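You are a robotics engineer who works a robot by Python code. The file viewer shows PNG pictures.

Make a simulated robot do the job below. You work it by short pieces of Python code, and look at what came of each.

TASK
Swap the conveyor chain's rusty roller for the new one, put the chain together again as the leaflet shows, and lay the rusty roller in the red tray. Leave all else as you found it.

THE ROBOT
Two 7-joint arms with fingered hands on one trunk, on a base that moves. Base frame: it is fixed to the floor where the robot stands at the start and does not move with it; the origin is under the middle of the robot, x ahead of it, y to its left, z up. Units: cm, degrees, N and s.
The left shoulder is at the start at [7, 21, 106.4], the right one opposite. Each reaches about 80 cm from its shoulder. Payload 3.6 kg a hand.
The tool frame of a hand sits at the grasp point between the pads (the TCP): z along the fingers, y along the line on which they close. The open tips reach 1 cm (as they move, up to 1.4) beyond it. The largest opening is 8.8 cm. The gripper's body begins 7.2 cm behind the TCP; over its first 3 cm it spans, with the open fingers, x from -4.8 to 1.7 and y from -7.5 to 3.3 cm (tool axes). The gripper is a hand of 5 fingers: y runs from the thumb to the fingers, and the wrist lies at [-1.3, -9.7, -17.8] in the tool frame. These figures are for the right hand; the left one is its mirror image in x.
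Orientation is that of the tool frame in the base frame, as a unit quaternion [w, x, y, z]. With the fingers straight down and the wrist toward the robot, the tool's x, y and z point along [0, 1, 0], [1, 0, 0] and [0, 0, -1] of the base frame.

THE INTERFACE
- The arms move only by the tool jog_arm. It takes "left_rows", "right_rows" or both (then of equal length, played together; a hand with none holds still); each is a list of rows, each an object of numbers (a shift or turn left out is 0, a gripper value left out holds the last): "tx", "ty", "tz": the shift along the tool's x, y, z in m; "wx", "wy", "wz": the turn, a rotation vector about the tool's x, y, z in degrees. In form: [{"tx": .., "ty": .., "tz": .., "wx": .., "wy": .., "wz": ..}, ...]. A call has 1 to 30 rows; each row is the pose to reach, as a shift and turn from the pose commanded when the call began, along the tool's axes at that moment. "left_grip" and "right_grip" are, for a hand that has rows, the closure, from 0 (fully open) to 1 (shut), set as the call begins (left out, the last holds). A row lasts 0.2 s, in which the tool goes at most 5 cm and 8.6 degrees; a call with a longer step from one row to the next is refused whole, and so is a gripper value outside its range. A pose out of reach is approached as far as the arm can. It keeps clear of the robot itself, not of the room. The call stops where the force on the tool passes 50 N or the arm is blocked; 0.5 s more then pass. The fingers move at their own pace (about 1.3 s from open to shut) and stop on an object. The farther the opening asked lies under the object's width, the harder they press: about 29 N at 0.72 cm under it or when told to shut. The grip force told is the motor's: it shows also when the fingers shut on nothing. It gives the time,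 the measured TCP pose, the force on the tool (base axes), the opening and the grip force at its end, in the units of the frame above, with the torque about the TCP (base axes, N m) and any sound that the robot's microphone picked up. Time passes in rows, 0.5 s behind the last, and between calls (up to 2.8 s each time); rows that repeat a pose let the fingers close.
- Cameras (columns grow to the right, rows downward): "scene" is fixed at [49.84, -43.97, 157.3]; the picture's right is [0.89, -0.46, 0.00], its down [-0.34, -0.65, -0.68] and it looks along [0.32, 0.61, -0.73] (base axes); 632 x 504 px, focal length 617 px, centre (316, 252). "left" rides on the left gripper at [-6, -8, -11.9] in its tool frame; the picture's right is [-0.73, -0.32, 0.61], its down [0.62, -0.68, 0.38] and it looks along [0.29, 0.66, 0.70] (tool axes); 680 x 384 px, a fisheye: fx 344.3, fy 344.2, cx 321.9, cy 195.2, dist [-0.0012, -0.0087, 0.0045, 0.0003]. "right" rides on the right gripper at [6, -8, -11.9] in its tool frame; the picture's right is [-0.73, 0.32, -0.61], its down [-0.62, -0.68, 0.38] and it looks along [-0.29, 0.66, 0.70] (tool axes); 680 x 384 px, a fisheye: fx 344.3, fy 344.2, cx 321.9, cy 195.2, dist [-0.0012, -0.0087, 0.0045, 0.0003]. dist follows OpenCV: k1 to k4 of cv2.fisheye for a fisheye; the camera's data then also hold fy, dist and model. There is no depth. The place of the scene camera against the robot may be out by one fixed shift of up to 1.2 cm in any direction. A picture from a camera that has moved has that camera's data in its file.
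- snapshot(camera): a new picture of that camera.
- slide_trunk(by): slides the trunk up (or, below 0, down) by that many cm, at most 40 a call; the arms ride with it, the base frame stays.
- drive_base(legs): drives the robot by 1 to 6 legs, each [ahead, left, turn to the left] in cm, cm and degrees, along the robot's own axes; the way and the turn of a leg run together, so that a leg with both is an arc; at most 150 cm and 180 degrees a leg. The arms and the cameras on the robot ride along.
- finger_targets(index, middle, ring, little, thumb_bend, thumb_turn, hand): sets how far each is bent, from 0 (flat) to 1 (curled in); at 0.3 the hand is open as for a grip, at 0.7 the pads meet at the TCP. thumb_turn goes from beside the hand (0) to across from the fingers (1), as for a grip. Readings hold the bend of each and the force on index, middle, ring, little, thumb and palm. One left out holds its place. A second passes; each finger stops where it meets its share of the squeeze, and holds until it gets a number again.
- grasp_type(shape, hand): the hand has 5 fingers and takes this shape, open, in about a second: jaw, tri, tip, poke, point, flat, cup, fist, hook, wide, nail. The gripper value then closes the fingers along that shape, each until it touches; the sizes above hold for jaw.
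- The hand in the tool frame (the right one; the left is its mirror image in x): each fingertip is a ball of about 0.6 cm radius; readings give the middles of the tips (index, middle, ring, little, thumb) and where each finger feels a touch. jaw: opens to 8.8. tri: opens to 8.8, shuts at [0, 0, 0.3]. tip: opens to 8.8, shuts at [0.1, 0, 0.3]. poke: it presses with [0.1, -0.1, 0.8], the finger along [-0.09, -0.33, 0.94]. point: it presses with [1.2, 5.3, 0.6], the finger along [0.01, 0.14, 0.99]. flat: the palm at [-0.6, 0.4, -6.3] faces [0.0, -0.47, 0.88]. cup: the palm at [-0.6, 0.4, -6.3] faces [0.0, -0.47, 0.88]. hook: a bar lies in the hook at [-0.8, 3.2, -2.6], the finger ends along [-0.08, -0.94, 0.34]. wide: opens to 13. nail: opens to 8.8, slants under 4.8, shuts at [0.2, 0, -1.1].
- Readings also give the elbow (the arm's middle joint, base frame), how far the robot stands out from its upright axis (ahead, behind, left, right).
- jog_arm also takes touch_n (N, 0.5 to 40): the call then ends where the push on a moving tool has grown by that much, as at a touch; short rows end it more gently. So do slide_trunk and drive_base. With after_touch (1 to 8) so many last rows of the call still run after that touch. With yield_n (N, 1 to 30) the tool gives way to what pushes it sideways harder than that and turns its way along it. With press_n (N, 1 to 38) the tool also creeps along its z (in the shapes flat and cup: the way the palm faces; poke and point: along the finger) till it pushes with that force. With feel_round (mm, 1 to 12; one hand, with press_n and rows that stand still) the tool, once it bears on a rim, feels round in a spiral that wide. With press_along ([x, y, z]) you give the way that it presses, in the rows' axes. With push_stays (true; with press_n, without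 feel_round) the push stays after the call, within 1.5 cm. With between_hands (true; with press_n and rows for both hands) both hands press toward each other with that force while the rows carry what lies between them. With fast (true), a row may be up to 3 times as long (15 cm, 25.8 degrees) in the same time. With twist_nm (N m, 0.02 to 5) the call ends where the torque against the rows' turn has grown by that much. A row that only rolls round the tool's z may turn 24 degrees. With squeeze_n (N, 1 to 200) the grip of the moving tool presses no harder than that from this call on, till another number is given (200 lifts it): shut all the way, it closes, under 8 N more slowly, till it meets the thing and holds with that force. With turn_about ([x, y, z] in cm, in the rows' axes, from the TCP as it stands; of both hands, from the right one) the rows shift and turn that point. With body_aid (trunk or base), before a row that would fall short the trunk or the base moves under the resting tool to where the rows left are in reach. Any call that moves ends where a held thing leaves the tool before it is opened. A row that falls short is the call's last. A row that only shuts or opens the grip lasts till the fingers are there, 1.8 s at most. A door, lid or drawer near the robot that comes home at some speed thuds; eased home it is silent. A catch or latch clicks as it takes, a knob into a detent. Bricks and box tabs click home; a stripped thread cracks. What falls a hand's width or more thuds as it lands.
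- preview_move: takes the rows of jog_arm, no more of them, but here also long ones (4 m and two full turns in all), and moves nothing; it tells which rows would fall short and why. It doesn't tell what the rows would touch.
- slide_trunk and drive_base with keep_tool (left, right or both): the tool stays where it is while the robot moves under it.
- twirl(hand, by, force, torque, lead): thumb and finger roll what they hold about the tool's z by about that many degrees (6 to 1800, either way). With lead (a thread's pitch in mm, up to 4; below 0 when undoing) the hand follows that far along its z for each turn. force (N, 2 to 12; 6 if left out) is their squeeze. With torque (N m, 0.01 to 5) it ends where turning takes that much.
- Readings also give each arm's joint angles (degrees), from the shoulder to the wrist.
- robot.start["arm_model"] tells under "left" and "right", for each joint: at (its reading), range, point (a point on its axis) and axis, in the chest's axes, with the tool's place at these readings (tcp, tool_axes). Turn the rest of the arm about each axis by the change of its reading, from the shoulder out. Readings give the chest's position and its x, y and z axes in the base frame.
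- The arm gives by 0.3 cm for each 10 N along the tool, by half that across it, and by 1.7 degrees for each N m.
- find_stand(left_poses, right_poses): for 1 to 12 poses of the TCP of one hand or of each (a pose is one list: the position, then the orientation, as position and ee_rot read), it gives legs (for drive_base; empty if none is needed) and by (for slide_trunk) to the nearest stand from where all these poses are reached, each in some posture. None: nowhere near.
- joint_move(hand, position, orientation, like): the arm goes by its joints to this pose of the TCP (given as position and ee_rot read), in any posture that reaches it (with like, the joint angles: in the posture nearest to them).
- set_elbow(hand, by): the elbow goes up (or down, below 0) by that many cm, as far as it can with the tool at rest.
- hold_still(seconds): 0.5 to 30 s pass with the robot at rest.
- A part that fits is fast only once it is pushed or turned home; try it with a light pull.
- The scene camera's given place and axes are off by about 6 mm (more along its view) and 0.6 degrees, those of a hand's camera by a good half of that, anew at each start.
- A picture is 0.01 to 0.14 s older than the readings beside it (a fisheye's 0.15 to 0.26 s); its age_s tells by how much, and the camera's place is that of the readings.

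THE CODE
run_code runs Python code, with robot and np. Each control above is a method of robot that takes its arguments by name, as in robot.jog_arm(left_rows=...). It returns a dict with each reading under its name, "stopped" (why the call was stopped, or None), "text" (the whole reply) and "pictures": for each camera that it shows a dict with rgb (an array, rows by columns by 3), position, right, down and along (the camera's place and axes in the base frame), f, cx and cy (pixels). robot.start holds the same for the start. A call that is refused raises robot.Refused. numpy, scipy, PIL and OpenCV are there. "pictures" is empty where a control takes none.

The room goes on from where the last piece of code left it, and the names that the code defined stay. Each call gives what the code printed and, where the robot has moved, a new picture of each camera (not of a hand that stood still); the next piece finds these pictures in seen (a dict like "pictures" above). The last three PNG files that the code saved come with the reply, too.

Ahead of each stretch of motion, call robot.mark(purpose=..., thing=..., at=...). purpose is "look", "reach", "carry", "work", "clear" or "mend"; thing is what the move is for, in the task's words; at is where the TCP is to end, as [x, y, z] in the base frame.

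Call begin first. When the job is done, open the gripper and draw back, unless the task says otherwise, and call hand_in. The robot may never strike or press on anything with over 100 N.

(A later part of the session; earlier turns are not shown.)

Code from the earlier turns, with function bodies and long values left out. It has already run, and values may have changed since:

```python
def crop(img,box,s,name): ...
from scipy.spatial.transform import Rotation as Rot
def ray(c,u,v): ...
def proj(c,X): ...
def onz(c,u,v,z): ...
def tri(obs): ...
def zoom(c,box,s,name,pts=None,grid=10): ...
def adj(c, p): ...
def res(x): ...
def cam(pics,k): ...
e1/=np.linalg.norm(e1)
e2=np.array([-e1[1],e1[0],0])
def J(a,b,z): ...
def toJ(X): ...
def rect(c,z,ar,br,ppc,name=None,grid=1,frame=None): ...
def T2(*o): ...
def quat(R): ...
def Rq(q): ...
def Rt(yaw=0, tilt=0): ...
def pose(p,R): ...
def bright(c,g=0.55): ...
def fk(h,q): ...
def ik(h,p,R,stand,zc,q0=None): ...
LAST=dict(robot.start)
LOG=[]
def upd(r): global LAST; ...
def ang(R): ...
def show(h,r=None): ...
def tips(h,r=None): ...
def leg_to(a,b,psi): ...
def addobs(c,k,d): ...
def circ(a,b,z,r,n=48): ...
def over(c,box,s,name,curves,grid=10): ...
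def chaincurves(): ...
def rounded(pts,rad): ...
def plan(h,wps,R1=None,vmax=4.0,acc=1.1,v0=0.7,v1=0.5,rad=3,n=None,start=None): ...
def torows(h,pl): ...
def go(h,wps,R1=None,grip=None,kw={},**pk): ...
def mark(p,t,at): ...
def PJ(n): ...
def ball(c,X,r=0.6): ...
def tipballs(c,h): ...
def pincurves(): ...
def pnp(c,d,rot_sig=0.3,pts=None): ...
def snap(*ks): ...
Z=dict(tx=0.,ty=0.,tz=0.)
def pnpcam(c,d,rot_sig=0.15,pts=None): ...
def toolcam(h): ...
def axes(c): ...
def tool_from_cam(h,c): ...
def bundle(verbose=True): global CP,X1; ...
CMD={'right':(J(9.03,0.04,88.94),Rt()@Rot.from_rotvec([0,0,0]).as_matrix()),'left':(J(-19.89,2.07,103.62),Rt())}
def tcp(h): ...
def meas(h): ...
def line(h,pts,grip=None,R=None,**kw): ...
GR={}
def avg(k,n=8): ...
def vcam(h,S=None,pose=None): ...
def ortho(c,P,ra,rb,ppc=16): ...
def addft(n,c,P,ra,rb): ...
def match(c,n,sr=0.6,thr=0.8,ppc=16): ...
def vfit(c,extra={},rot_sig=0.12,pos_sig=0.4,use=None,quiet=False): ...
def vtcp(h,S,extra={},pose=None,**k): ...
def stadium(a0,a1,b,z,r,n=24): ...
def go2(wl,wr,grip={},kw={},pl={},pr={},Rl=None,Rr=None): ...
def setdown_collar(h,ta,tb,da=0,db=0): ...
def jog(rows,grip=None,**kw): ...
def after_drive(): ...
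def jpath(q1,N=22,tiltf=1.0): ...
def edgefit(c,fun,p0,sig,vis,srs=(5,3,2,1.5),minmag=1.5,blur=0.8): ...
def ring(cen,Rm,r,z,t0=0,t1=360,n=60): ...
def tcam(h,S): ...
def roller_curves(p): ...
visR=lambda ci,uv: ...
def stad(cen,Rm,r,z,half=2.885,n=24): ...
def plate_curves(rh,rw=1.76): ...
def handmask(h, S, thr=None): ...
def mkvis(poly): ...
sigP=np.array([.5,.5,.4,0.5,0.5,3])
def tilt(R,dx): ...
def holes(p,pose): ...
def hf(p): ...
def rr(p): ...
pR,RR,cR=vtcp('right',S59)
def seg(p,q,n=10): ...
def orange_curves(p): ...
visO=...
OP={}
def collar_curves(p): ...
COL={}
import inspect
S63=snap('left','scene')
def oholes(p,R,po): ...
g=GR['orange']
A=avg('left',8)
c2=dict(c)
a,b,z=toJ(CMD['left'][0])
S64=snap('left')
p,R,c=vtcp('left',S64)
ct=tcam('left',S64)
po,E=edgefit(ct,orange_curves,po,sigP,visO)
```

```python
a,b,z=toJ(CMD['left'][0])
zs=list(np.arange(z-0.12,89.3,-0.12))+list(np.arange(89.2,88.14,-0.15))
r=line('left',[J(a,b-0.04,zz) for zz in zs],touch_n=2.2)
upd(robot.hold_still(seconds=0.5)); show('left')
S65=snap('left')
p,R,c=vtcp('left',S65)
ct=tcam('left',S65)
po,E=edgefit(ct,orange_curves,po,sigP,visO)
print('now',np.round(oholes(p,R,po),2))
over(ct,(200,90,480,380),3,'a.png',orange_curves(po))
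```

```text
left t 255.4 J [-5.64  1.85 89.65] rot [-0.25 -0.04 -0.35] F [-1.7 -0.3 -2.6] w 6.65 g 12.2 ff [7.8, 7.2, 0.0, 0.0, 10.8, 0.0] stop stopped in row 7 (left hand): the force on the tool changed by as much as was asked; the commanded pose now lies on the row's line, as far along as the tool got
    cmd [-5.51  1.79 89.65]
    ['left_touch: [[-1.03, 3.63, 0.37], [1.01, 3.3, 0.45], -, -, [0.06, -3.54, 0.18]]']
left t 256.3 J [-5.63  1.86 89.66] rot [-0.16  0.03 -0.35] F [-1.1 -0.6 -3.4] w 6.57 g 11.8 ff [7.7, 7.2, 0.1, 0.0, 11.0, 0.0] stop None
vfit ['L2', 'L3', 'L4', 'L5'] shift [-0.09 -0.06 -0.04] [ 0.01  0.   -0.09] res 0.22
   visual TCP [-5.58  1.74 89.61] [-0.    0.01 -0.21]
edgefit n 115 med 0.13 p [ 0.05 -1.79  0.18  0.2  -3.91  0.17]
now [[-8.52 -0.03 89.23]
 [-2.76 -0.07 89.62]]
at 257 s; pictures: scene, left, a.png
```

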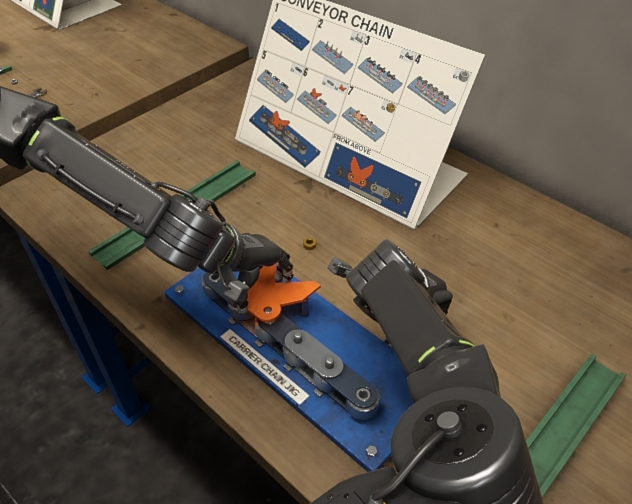

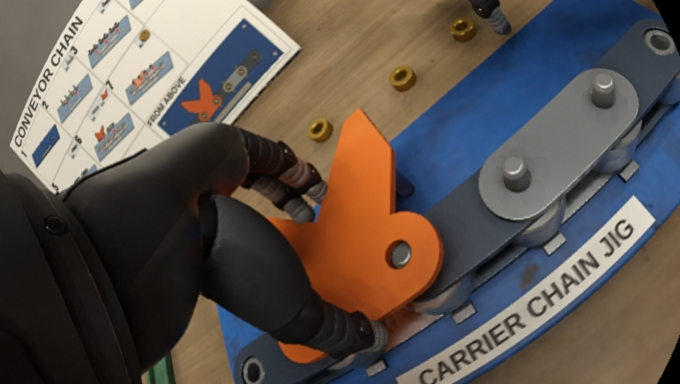

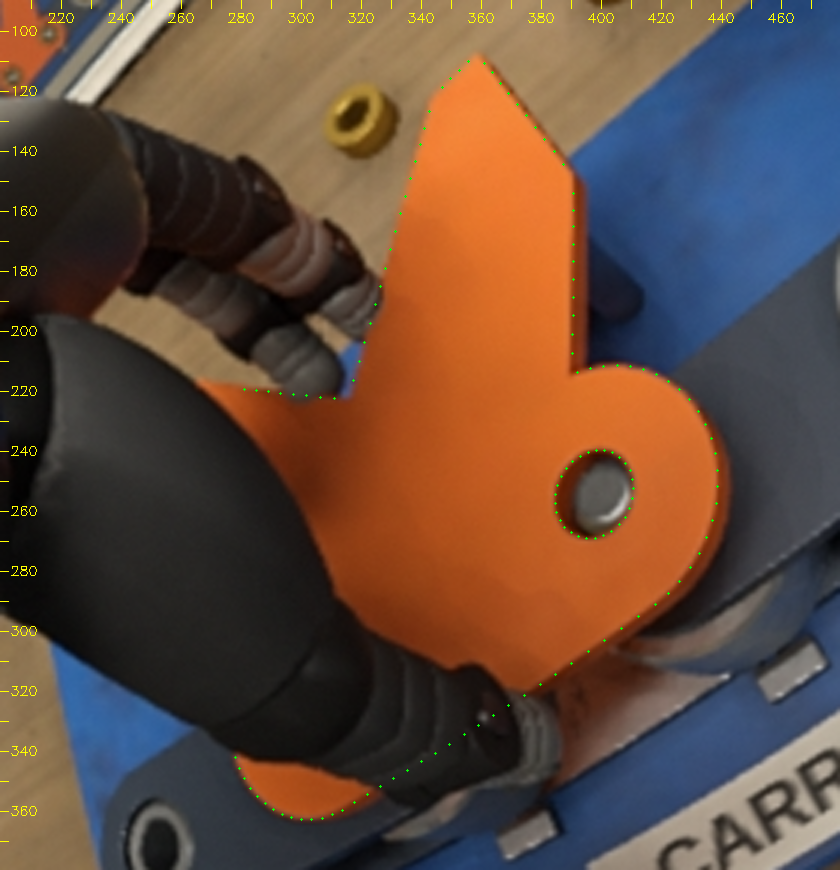

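```python
A=avg('left',10); c2=dict(c); c2['rgb']=A['rgb']; ct['rgb']=A['rgb']
Rm=Rot.from_rotvec(po[3:6],degrees=True).as_matrix()
hb=ring(po[:3]+Rm@[-2.885,0,0.4],Rm,0.6,0,n=40); hb=p+np.array(hb)@R.T
im=over(c2,(375,225,435,285),14,'a.png',[circ(*PJ('p2'),0.36,24),circ(*PJ('p2')[:2],89.18,0.52,36),hb])
c3=dict(c2); c3['rgb']=np.clip(255*(A['rgb']/255)**0.55,0,255)
zoom(c3,(375,225,435,285),14,'b.png')
for i in range(3):
    rr=robot.hold_still(seconds=1.0); F=np.array(rr['left_contact_force']); print(np.round([F@e1,F@e2,F[2]],2), [l for l in rr['text'].split('\n') if 'left' in l and 'torque' in l])
```

```text
[-1.4  -0.68 -3.2 ] []
[-1.24 -0.21 -3.4 ] []
[-0.44  0.26 -2.4 ] []
at 266 s; pictures: scene, a.png, b.png
```

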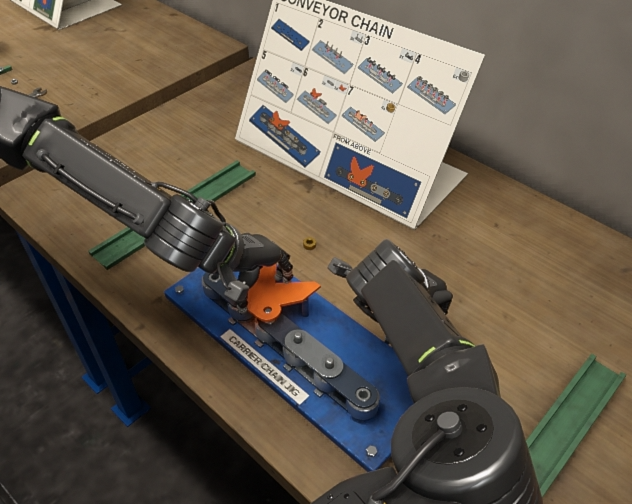

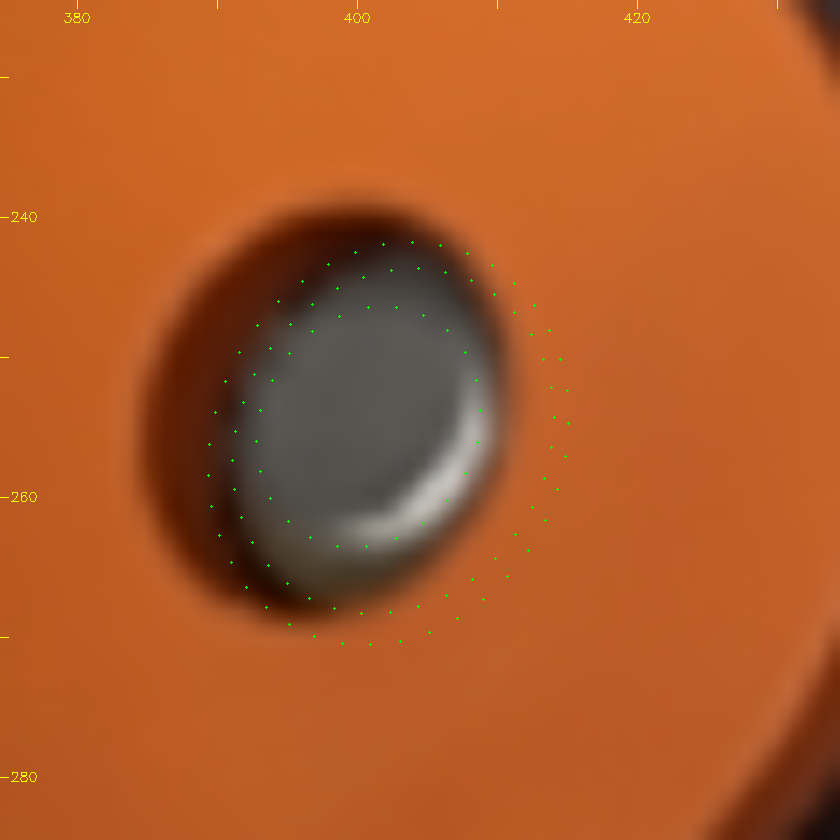

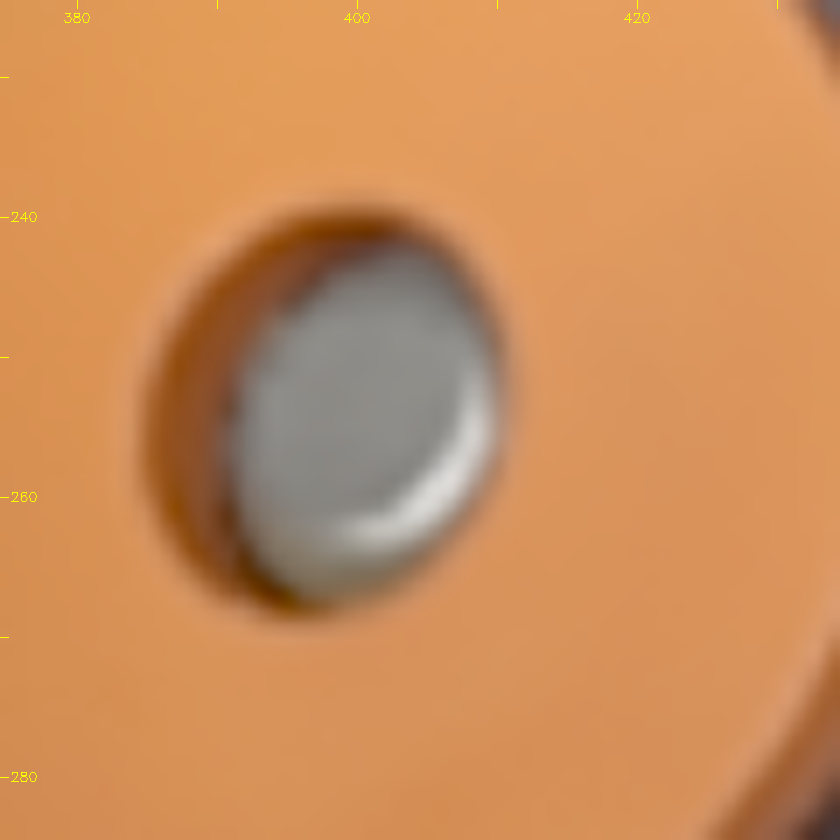

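```python
print([k for k in rr if k.startswith('left')])
def ft(r,h='left'):
    F=np.array(r[h+'_contact_force']); k=[k for k in r if k.startswith(h) and 'torque' in k]
    T=np.array(r[k[0]]) if k else np.zeros(3)
    return r['time'],np.round([F@e1,F@e2,F[2]],2),np.round([T@e1,T@e2,T[2]],3)
for x in LOG[-8:]+[rr]:
    if 'left_contact_force' in x: print(ft(x))
print(rr['text'])
```

```text
['left_position', 'left_ee_rot', 'left_contact_force', 'left_mean force', 'left_moment', 'left_gripper_width', 'left_grasp_force', 'left_shape', 'left_bend', 'left_finger forces', 'left_fingertips', 'left_touch', 'left_joint angles', 'left_elbow']
(230.8, array([-0.09,  0.98, -0.1 ]), array([0., 0., 0.]))
(232.3, array([ 0.28, -0.1 ,  0.1 ]), array([0., 0., 0.]))
(233.2, array([-0.  , -0.32, -0.3 ]), array([0., 0., 0.]))
(241.9, array([ 0.47, -0.16, -2.2 ]), array([0., 0., 0.]))
(242.6, array([ 0.03, -0.22, -2.6 ]), array([0., 0., 0.]))
(250.9, array([-0.49, -1.42, -1.9 ]), array([0., 0., 0.]))
(255.4, array([-1.68, -0.27, -2.6 ]), array([0., 0., 0.]))
(256.3, array([-1.14, -0.56, -3.4 ]), array([0., 0., 0.]))
(266.0, array([-0.44,  0.26, -2.4 ]), array([0., 0., 0.]))
time: 266.0
left_position: [68.86, 8.73, 89.67]
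left_ee_rot: [0.001, 0.584, 0.812, -0.001]
left_contact_force: [0.1, 0.5, -2.4]
left_mean force: [-0.48, 0.87, -2.67]
left_moment: [-0.01, 0.01, 0.01]
left_gripper_width: 6.61
left_grasp_force: 12.1
left_shape: tri
left_bend: [0.4, 0.43, 1.0, 1.0, 0.39, 0.99]
left_finger forces: [7.8, 7.3, 0.0, 0.0, 11.1, 0.0]
left_fingertips: [[-0.67, 3.83, 0.43], [0.71, 3.5, 0.37], [2.16, -0.41, -5.47], [3.12, -0.51, -5.87], [-0.03, -3.87, 0.26]]
left_touch: [[-0.98, 3.59, 0.29], [0.93, 3.31, 0.42], -, -, [0.02, -3.62, 0.19]]
left_joint angles: [111.3, 35.1, -116.2, 116.9, 60.2, -65.0, 89.8]
left_elbow: [41.0, 27.78, 116.82]
right_position: [86.98, -2.43, 85.53]
right_ee_rot: [0.002, 0.581, 0.814, 0.0]
right_contact_force: [-0.3, -0.3, 0.1]
right_mean force: [-0.12, 0.03, 0.31]
right_moment: [-0.02, -0.01, -0.01]
right_gripper_width: 8.19
right_grasp_force: 0.1
right_shape: nail
right_bend: [0.31, 0.93, 0.95, 0.96, 0.33, 0.97]
right_finger forces: [0.1, 0.0, 0.1, 0.1, 0.1, 0.1]
right_fingertips: [[-0.01, 4.88, 0.24], [-0.8, -0.28, -3.98], [-2.16, -0.61, -4.69], [-2.93, -0.72, -5.11], [0.0, -5.03, 0.14]]
right_joint angles: [102.3, 20.4, -118.8, 80.4, -112.6, 52.5, -104.5]
right_elbow: [67.95, -32.18, 113.36]
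trunk travel left (down, up): [-61.9, 32.1]
robot x, y, heading: [23.48, -18.16, 20.7]
stands out: [70.5, 26.7, 43.7, 37.0]
chest position: [24.06, -17.58, 108.27]
chest axes: [[0.9365, 0.3507, -0.0037], [-0.3507, 0.9365, -0.0004], [0.0033, 0.0017, 1.0]]
at 266 s; pictures: none, as the robot has not moved
```

```python
def ostate(name='a.png'):
    global po,p,R,c,Sx
    Sx=snap('left'); p,R,c=vtcp('left',Sx); ct=tcam('left',Sx)
    po,E=edgefit(ct,orange_curves,po,sigP,visO)
    print('holes',np.round(oholes(p,R,po),2).tolist())
    over(ct,(200,90,480,380),3,name,orange_curves(po))
a,b,z=toJ(CMD['left'][0])
r=line('left',[J(a-0.04,b+0.02,z),J(a-0.07,b+0.04,z-0.03),J(a-0.07,b+0.04,z-0.1),J(a-0.07,b+0.04,z-0.18),J(a-0.07,b+0.04,z-0.25),J(a-0.07,b+0.04,z-0.25),J(a-0.07,b+0.04,z-0.25)],touch_n=3)
ostate()
```

```text
left t 269.8 J [-5.51  1.94 89.3 ] rot [-0.12 -0.23 -0.6 ] F [-1.1  0.1 -2.7] w 6.6 g 12.1 ff [7.8, 8.0, 0.0, 0.1, 11.5, 0.0] stop None
    cmd [-5.58  1.83 89.4 ]
    ['left_touch: [[-1.07, 3.58, 0.21], [0.99, 3.24, 0.39], -, -, [-0.12, -3.63, 0.17]]']
vfit ['L2', 'L3', 'L4', 'L5'] shift [-0.03 -0.06 -0.05] [ 0.01  0.   -0.13] res 0.25
   visual TCP [-5.59  1.78 89.35] [-0.    0.01 -0.25]
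edgefit n 119 med 0.12 p [ 0.01 -1.82  0.16  0.12 -0.58 -0.18]
holes [[-8.49, -0.04, 89.17], [-2.72, -0.04, 89.22]]
at 270 s; pictures: scene, a.png
```

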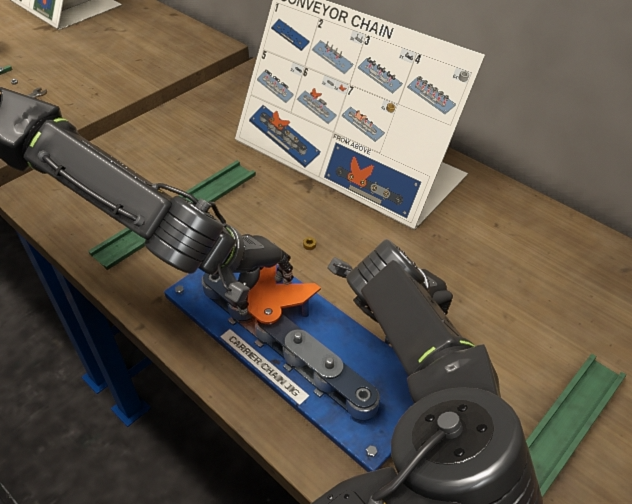

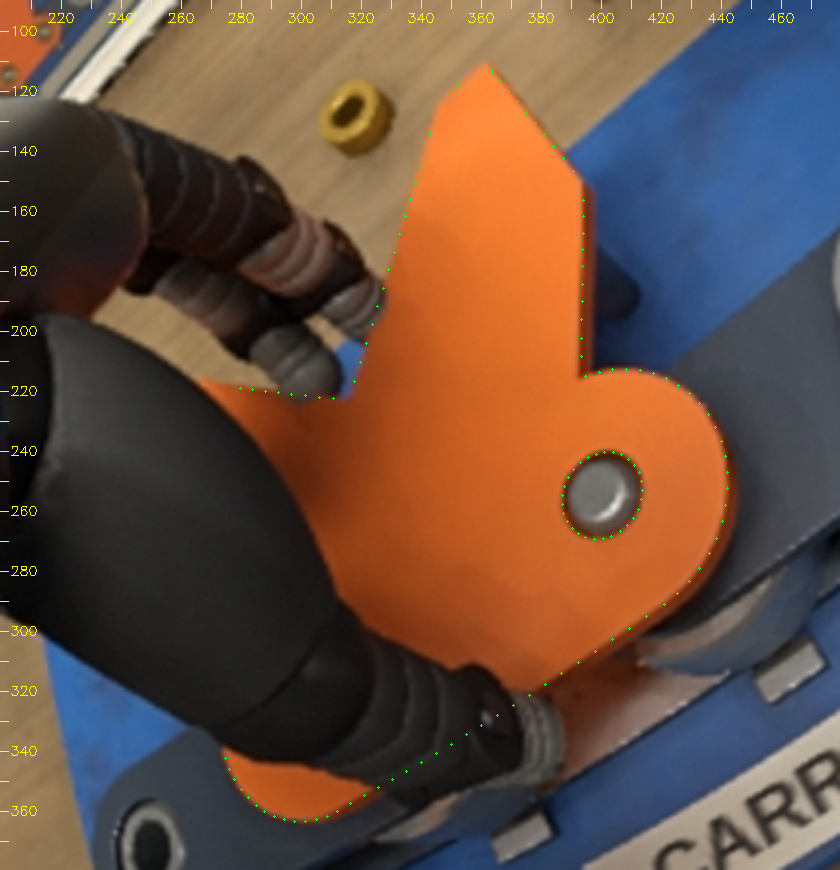

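```python
a,b,z=toJ(CMD['left'][0])
zs=np.arange(z-0.12,88.13,-0.125)
r=line('left',[J(a-0.02,b-0.03,zz) for zz in zs],touch_n=3)
upd(robot.hold_still(seconds=0.5)); show('left')
ostate()
```

```text
left t 274.7 J [-5.59  1.85 88.13] rot [-0.03 -0.16 -0.6 ] F [-0.  -0.3 -0.4] w 6.49 g 12.4 ff [7.6, 7.9, 0.1, 0.1, 11.2, 0.1] stop None
    cmd [-5.6   1.8  88.15]
    ['left_touch: [[-0.89, 3.58, 0.3], [0.99, 3.27, 0.31], -, -, [0.06, -3.54, 0.2]]']
left t 275.5 J [-5.59  1.86 88.12] rot [-0.03 -0.16 -0.6 ] F [ 0.1 -0.8  0.2] w 6.48 g 11.6 ff [7.7, 7.8, 0.0, 0.1, 11.2, 0.0] stop None
vfit ['L2', 'L3', 'L4', 'L5'] shift [-0.06 -0.07  0.01] [ 0.01  0.   -0.11] res 0.26
   visual TCP [-5.64  1.74 88.16] [-0.    0.01 -0.23]
edgefit n 110 med 0.17 p [ 0.03 -1.84  0.11 -0.45 -0.06 -0.03]
holes [[-8.57, -0.1, 88.05], [-2.8, -0.12, 88.06]]
at 276 s; pictures: scene, left, a.png
```

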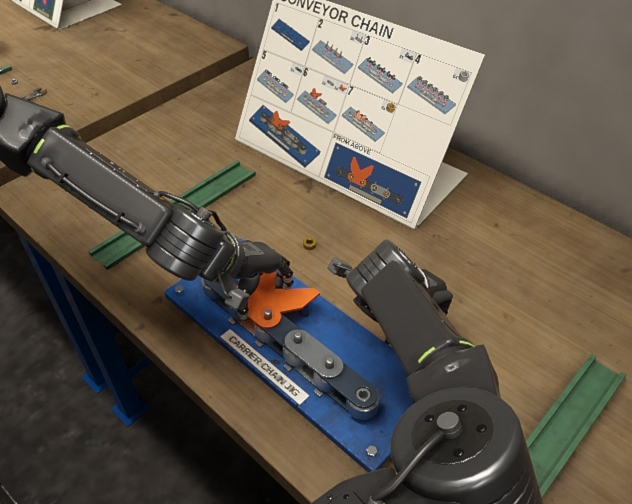

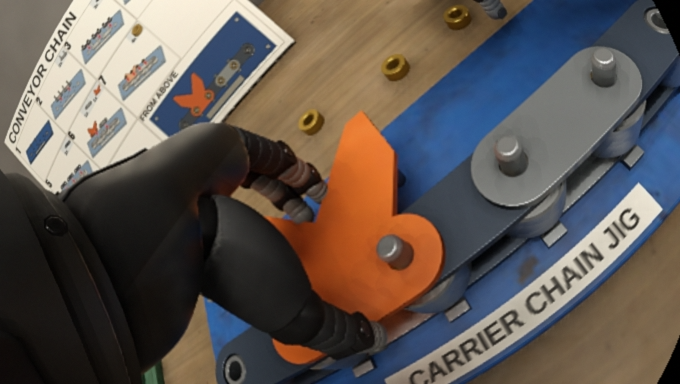

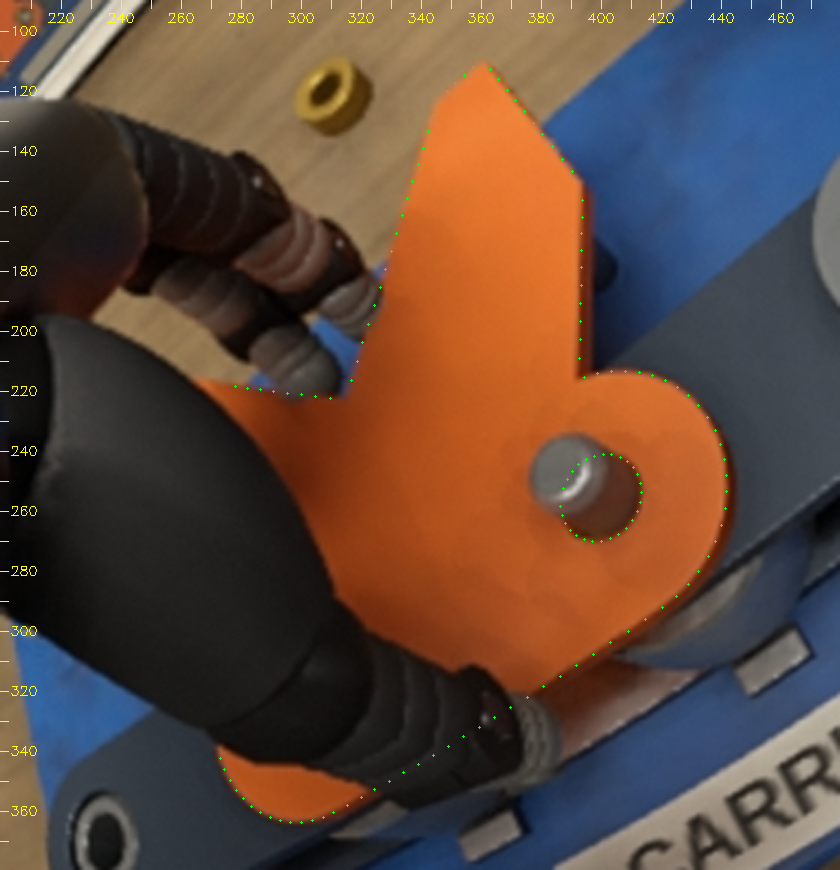

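```python
def collar_full(p,hh=1.0):
    Rm=Rot.from_rotvec([p[3],p[4],0],degrees=True).as_matrix(); cen=p[:3]
    return [ring(cen,Rm,1.06,0,n=48),ring(cen,Rm,0.6,0,n=32),ring(cen,Rm,1.06,hh,n=48)]
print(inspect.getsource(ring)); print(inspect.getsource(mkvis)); print(COL)
A=avg('right',8); ct=tcam('right',A)
pR,RR=CMD['right']
for n in('c4','c3','c2'):
    x=RR.T@(J(*COL[n][:2],83.2)-pR) if len(COL[n])==2 or COL[n][0]<30 else RR.T@(np.array(COL[n])-pR)
    print(n,x.round(2),proj(ct,x).round(1))
x=RR.T@(J(10.57,15.35,83.2)-pR)
over(ct,(240,235,310,305),12,'a.png',collar_full(np.r_[x,0,0]))
x=RR.T@(J(3.8,15.5,83.2)-pR)
over(ct,(135,145,205,215),12,'b.png',collar_full(np.r_[x,0,0]))
```

```text
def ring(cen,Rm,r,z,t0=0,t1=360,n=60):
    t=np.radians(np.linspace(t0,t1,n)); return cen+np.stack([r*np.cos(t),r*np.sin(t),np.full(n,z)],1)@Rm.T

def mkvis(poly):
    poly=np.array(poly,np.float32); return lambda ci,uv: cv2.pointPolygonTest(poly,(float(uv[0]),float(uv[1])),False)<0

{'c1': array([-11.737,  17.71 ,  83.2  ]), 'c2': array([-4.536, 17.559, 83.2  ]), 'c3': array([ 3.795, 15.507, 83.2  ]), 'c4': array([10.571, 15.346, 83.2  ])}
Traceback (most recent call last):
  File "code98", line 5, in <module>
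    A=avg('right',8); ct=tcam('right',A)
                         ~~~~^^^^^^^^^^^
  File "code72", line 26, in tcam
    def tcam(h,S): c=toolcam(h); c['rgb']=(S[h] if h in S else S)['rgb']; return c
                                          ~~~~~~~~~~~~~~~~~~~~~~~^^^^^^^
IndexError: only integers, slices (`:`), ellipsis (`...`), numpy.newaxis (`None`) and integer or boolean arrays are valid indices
at 280 s; pictures: none, as the robot has not moved
```

```python
ct=tcam('right',{'right':A})
pR,RR=CMD['right']
x4=RR.T@(J(10.57,15.35,83.2)-pR); x3=RR.T@(J(3.8,15.5,83.2)-pR)
over(ct,(240,235,310,305),12,'a.png',collar_full(np.r_[x4,0,0]))
over(ct,(135,145,205,215),12,'b.png',collar_full(np.r_[x3,0,0]))
print(x4,x3)
```

```text
[ 0.201 -0.096  2.3  ] [6.971 0.054 2.3  ]
at 280 s; pictures: a.png, b.png
```

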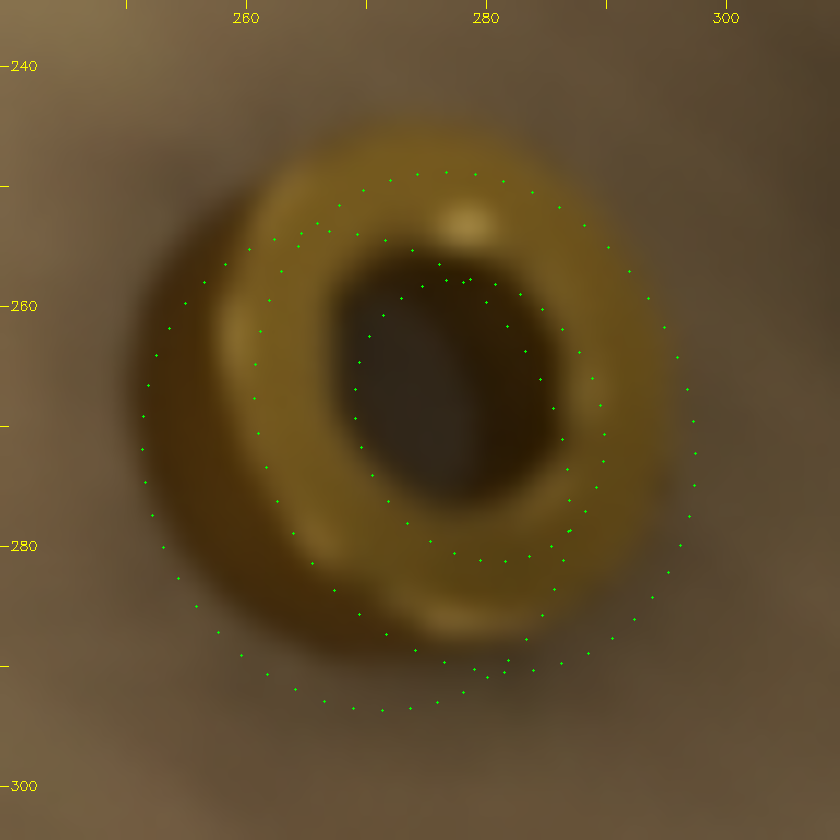

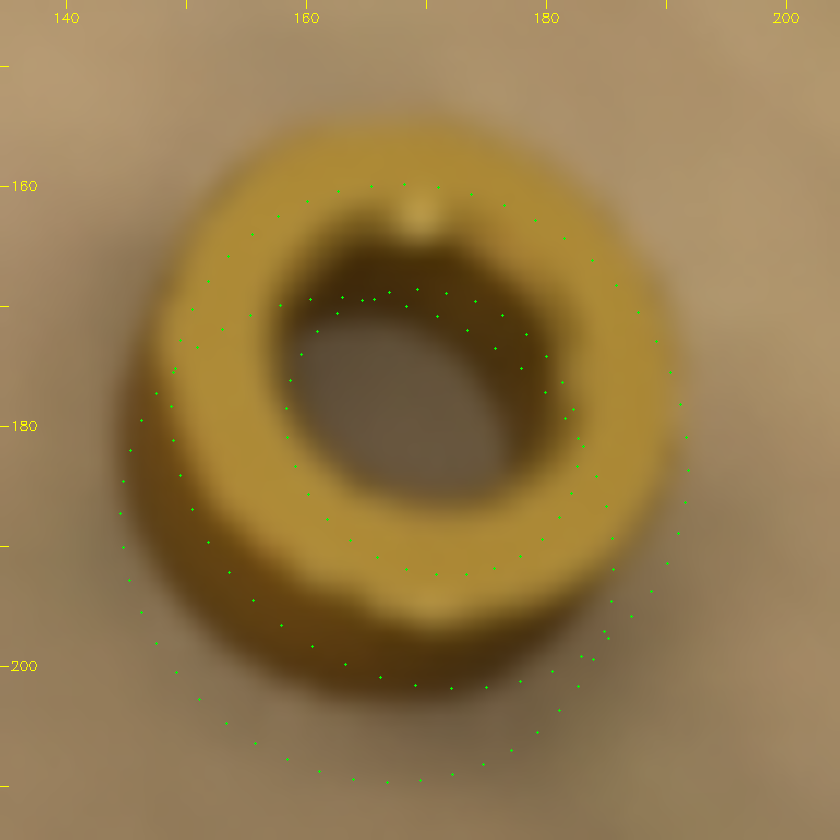

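```python
def silh(c,p,hh=1.0,r=1.06,n=64):
    # outline curves: top rim, bore rim, visible part of bottom rim
    Rm=Rot.from_rotvec([p[3],p[4],0],degrees=True).as_matrix(); cen=np.array(p[:3])
    v=Rm.T@(c['position']-cen); t=np.degrees(np.arctan2(v[1],v[0]))
    return [ring(cen,Rm,r,0.03,t+95,t+265,n=30),ring(cen,Rm,0.57,0,n=32),ring(cen,Rm,r,hh-0.05,t-75,t+75,n=26)]
for nm,x,box,f in(('c4',x4,(240,235,310,305),'a.png'),('c3',x3,(135,145,205,215),'b.png')):
    for sz in(0.01,0.5):
        pc,E=edgefit(ct,lambda p:silh(ct,p),np.r_[x+[0.2,0.15,0],0,0],np.array([1,1,sz,.1,.1]),lambda ci,uv:True,srs=(3,2,1.5))
        print(nm,toJ(pR+RR@pc[:3]).round(2))
    over(ct,box,12,f,silh(ct,pc))
```

```text
edgefit n 86 med 0.27 p [ 0.38  0.03  2.3  -0.02 -0.02]
c4 [10.39 15.47 83.2 ]
edgefit n 87 med 0.27 p [ 0.4   0.    2.26 -0.02 -0.02]
c4 [10.37 15.45 83.24]
edgefit n 76 med 0.4 p [ 7.19  0.28  2.3  -0.01 -0.01]
c3 [ 3.58 15.72 83.2 ]
edgefit n 74 med 0.24 p [ 7.17  0.19  2.13 -0.01 -0.01]
c3 [ 3.6  15.64 83.37]
at 280 s; pictures: a.png, b.png
```

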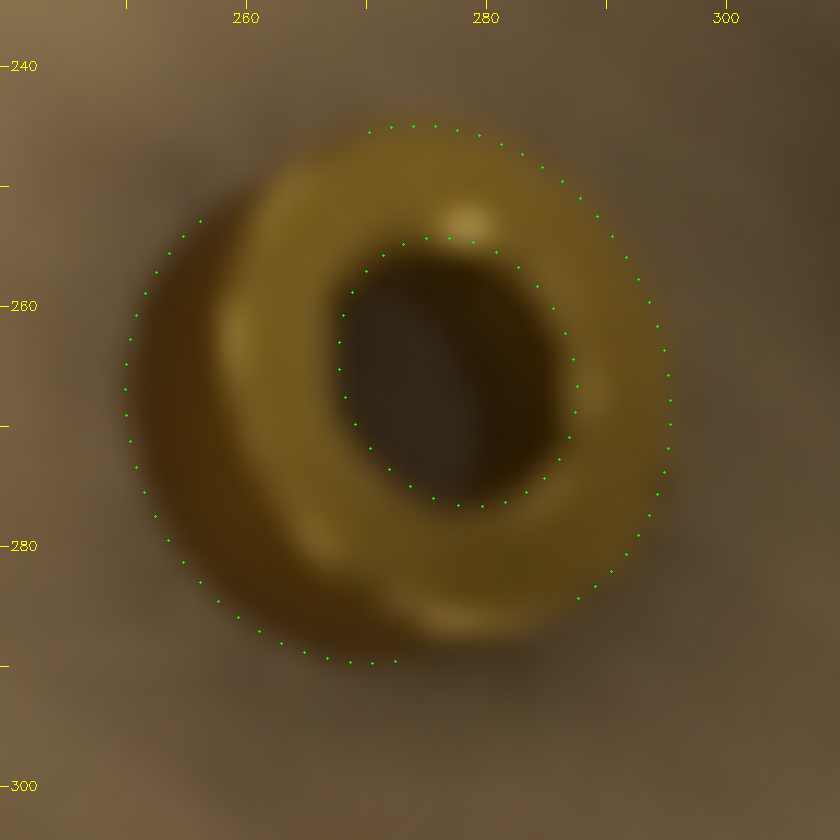

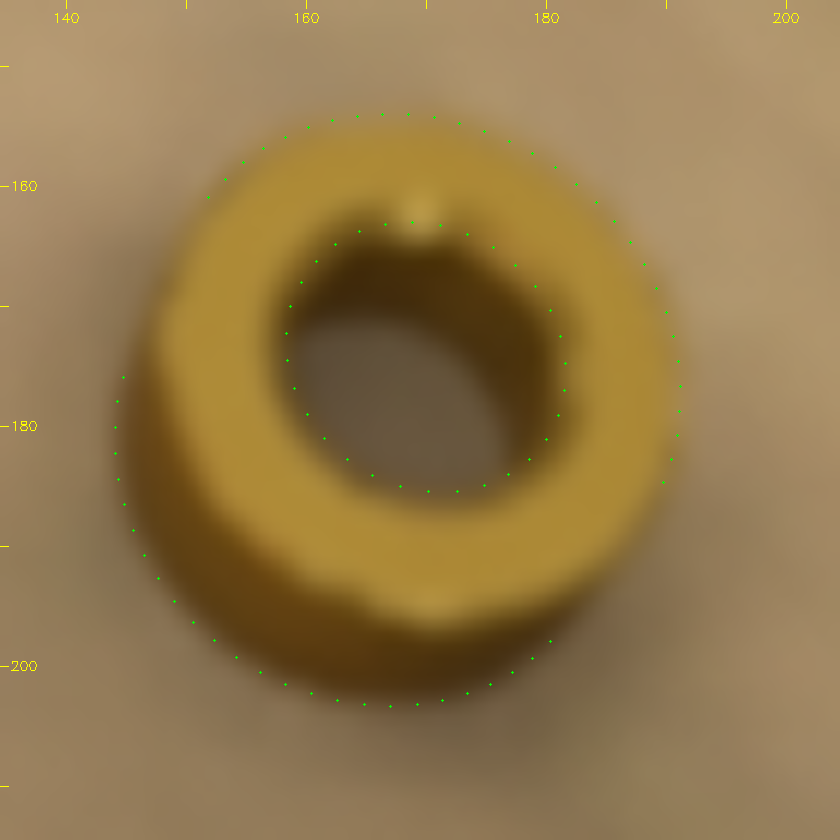

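```python
a,b,z=toJ(CMD['left'][0])
mark('clear','orange outer plate',J(a-0.6,b+1.2,92))
rows=[Z]+torows('left',plan('left',[J(a,b,91),J(a-0.6,b+1.2,92)],R1=Rt(0),rad=1.5,vmax=1.6,acc=0.4,v0=0.3,v1=0.6))
r=jog({'left':rows},{'left':0.08})
upd(robot.grasp_type(shape='nail',hand='left')); show('left')
S66=snap('left','scene')
p,R,c=vtcp('left',S66)
over(c,(200,60,640,380),2,'a.png',pincurves())
```

```text
left t 283.0 J [-6.21  3.05 91.8 ] rot [-0.12 -0.23 -0.6 ] F [-0.1 -0.5 -0.5] w 8.15 g 0.1 ff [0.0, 0.1, 0.0, 0.0, 0.0, 0.0] stop None
    cmd [-6.2  3.  92. ]
left t 284.1 J [-6.21  3.06 91.81] rot [-0.12 -0.23 -0.6 ] F [-0.   0.2  0.2] w 7.92 g 0.0 ff [0.0, 0.1, 0.1, 0.0, 0.1, 0.0] stop None
vfit ['L2', 'L3', 'L4', 'L5'] shift [-0.09 -0.13 -0.15] [ 0.01  0.01 -0.18] res 0.3
   visual TCP [-6.26  2.89 91.85] [-0.    0.01 -0.18]
at 285 s; pictures: scene, left, a.png
```

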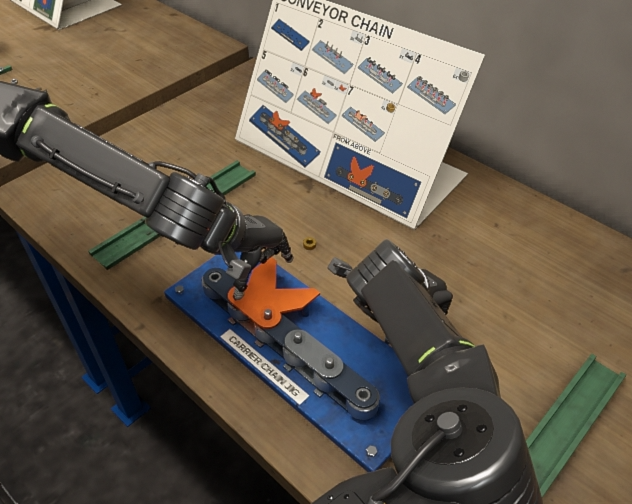

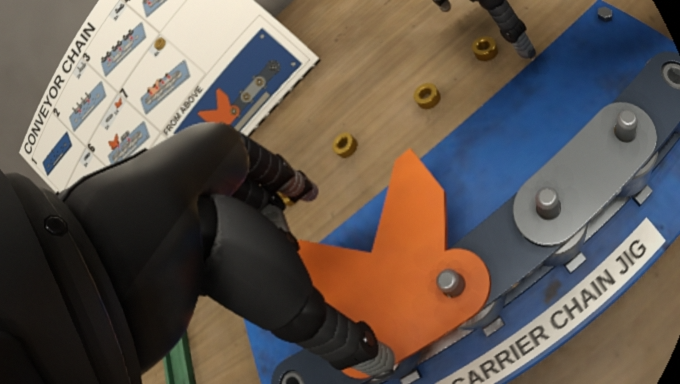

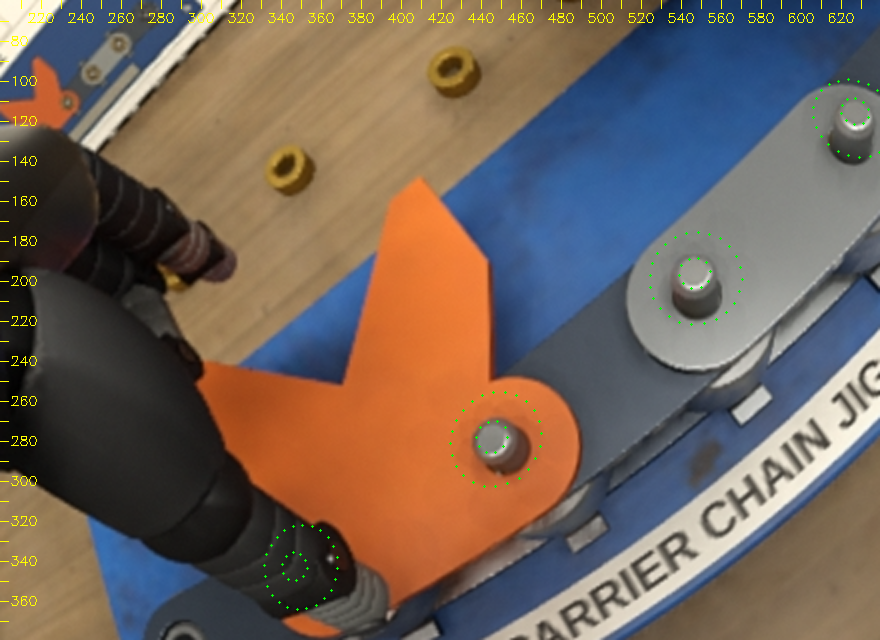

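```python
mark('reach','brass collars',J(10.53,15.52,81.75))
r=go2([J(-12.04,17.75,92),J(-12.04,17.75,84.2)],[J(10.53,15.5,85.0),J(10.53,15.5,83.3)],grip={'left':0.68,'right':0.68},pl=dict(rad=[(5,5)],vmax=2.6,acc=0.5,v0=0.6,v1=0.3),pr=dict(rad=0.3,vmax=0.5,acc=0.2,v0=0.2,v1=0.2))
upd(robot.hold_still(seconds=0.5))
S67=snap('left','right')
for h,x,f in(('left',J(-11.74,17.75,83.2),'a.png'),('right',J(10.38,15.46,83.2),'b.png')):
    ct=tcam(h,S67); pH,RH=CMD[h]; xx=RH.T@(x-pH); u,v=proj(ct,xx).astype(int)
    over(ct,(u-50,v-50,u+50,v+50),8,f,silh(ct,np.r_[xx,0,0])); print(h,xx.round(2)); tips(h)
```

```text
left t 288.8 J [-12.1   17.85  84.09] rot [-0.09 -0.07  0.06] F [ 0.2 -1.2  0.2] w 2.84 g 0.0 ff [0.0, 0.1, 0.0, 0.0, 0.0, 0.1] stop None
    cmd [-12.04  17.75  84.2 ]
right t 288.8 J [10.47 15.52 83.28] rot [ 0.13 -0.19 -0.03] F [0.1 0.8 0.6] w 2.84 g 0.1 ff [0.0, 0.0, 0.0, 0.0, 0.0, 0.1] stop None
    cmd [10.53 15.5  83.3 ]
left [-0.3  0.   1. ]
right [ 0.15 -0.04  0.1 ]
at 289 s; pictures: scene, right, left, a.png, b.png
```

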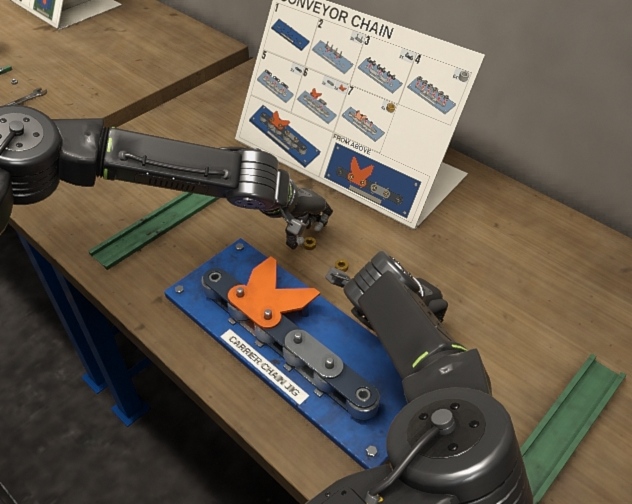

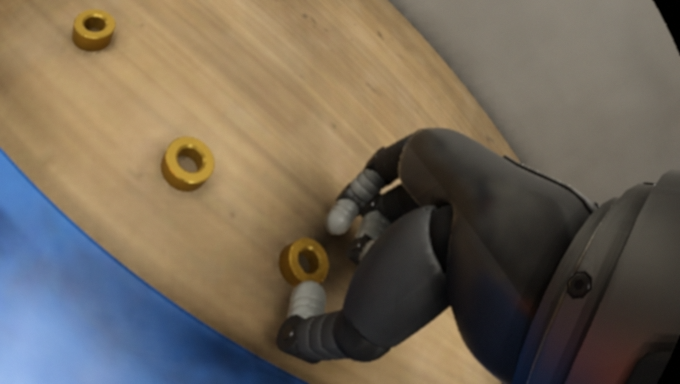

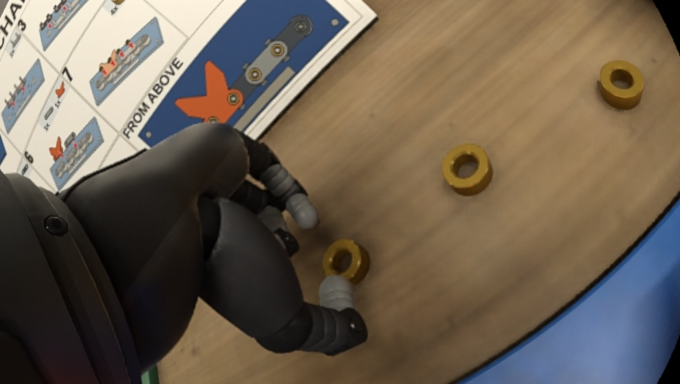

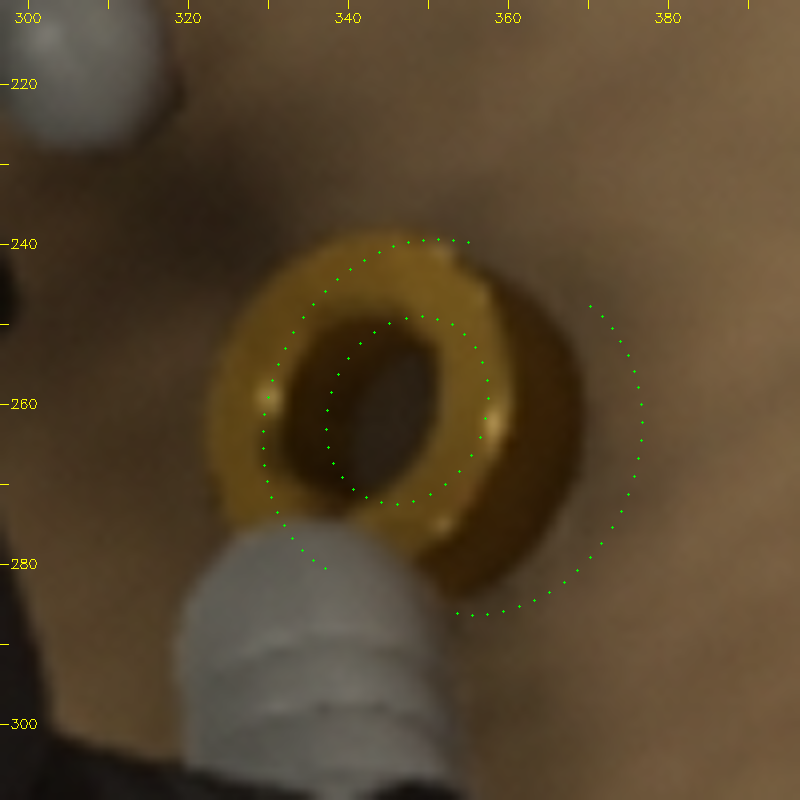

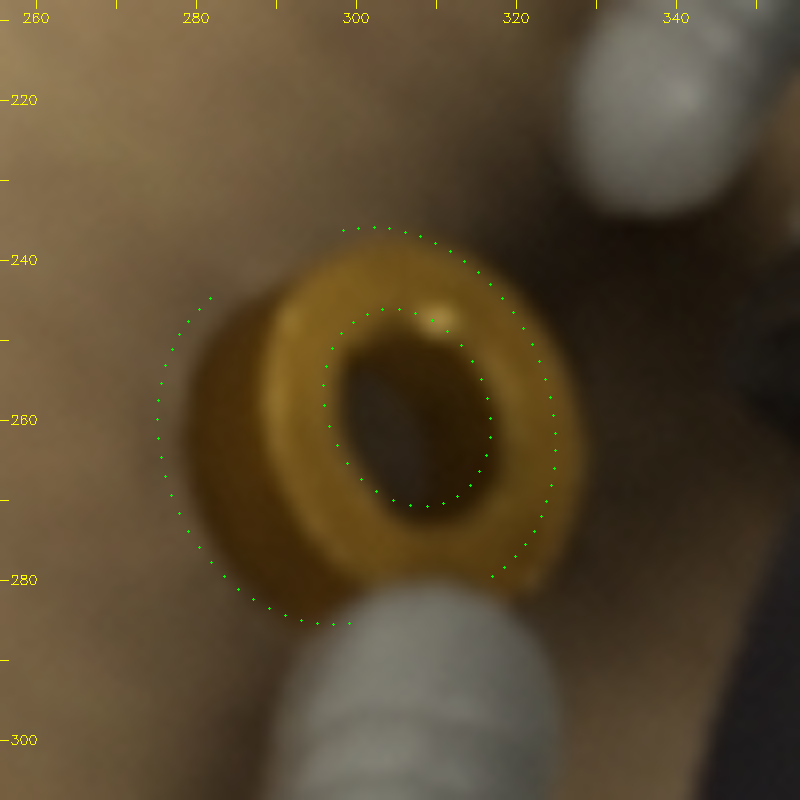

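```python
THUMB={'left':[(312,310),(315,280),(325,271),(342,270),(354,282),(358,310)],'right':[(284,310),(288,286),(300,277),(318,277),(329,290),(329,310)]}
def fitcol(h,S,x0,sz=0.01,srot=0.1,poly=None,name=None,srs=(4,3,2,1.5),p0=None):
    ct=tcam(h,S); vis=mkvis(poly) if poly is not None else (lambda ci,uv:True)
    pc,E=edgefit(ct,lambda p:silh(ct,p),np.r_[x0,0,0] if p0 is None else p0,np.array([1,1,sz,srot,srot]),vis,srs=srs)
    if name:
        u,v=proj(ct,pc[:3]).astype(int); over(ct,(u-45,v-45,u+45,v+45),9,name,silh(ct,pc))
    return pc
for h,x0,f in(('left',[-0.05,0.1,0.9],'a.png'),('right',[0,-0.05,0.05],'b.png')):
    for sz in(0.01,0.3):
        pc=fitcol(h,S67,x0,sz=sz,poly=THUMB[h],name=f); pH,RH=CMD[h]; print(h,toJ(pH+RH@pc[:3]).round(2))
    print(LAST[h+'_fingertips'])
```

```text
edgefit n 72 med 0.38 p [-0.04  0.2   0.9  -0.02  0.02]
left [-12.    17.95  83.3 ]
edgefit n 70 med 0.34 p [-0.07  0.15  0.82 -0.02  0.02]
left [-11.97  17.9   83.38]
[[-0.14, 1.97, -1.11], [0.7, -0.27, -3.94], [2.03, -0.57, -4.66], [3.03, -0.75, -5.09], [-0.16, -2.05, -1.08]]
edgefit n 67 med 0.31 p [ 0.   -0.05  0.05 -0.02 -0.02]
right [10.53 15.45 83.25]
edgefit n 64 med 0.11 p [ 0.05 -0.14 -0.09 -0.01 -0.01]
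right [10.48 15.36 83.39]
[[0.19, 2.02, -1.02], [-0.8, -0.25, -3.9], [-2.07, -0.52, -4.67], [-2.93, -0.72, -5.11], [0.12, -2.1, -1.2]]
at 289 s; pictures: a.png, b.png
```

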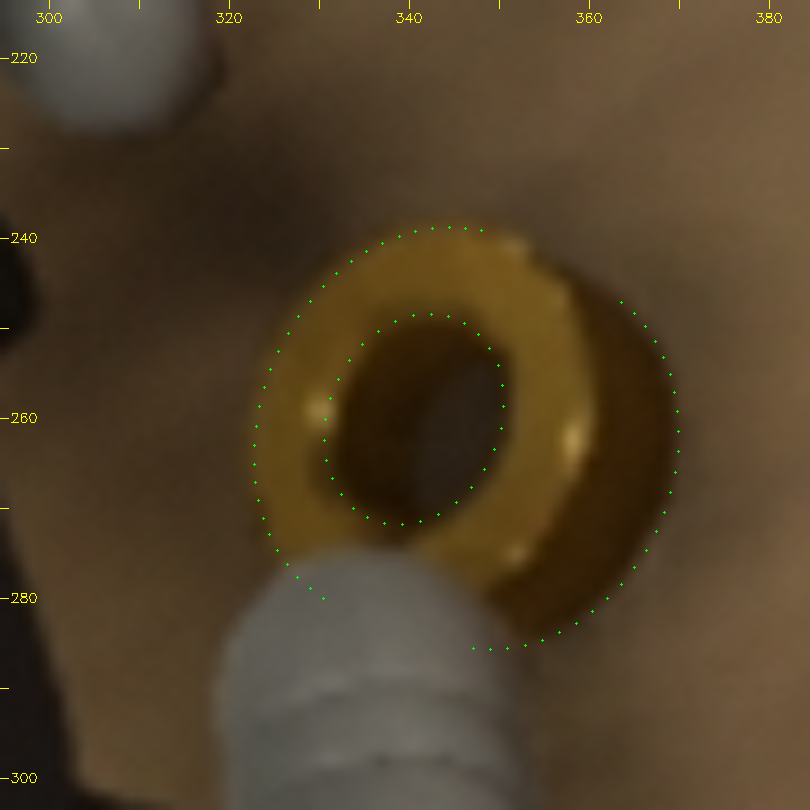

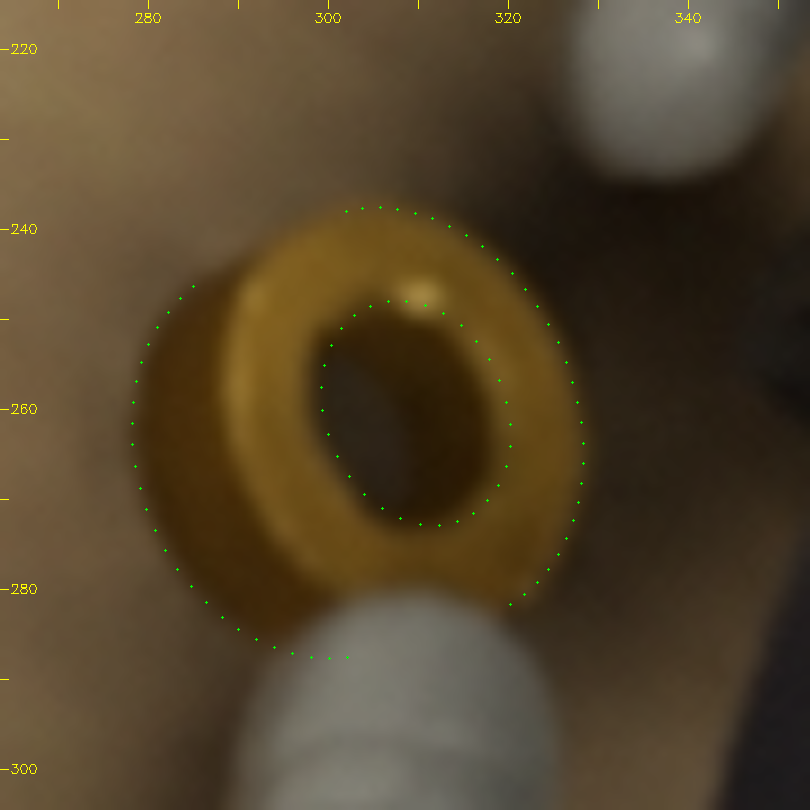

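```python
def ballcurve(c,x,r=0.6,n=40):
    x=np.array(x,float); v=x-c['position']; v/=np.linalg.norm(v); u=np.cross(v,[0,0,1.]); u/=np.linalg.norm(u); w=np.cross(v,u); t=np.linspace(0,2*np.pi,n)
    return x+r*(np.cos(t)[:,None]*u+np.sin(t)[:,None]*w)
for h,box,f,sx in(('left',(275,185,375,315),'a.png',-1),('right',(275,185,375,315),'b.png',1)):
    ct=tcam(h,S67)
    over(ct,box,7,f,[ballcurve(ct,[sx*0.15,2.02,-1.1]),ballcurve(ct,[sx*0.14,-2.07,-1.12])])
```

```text
at 289 s; pictures: a.png, b.png
```

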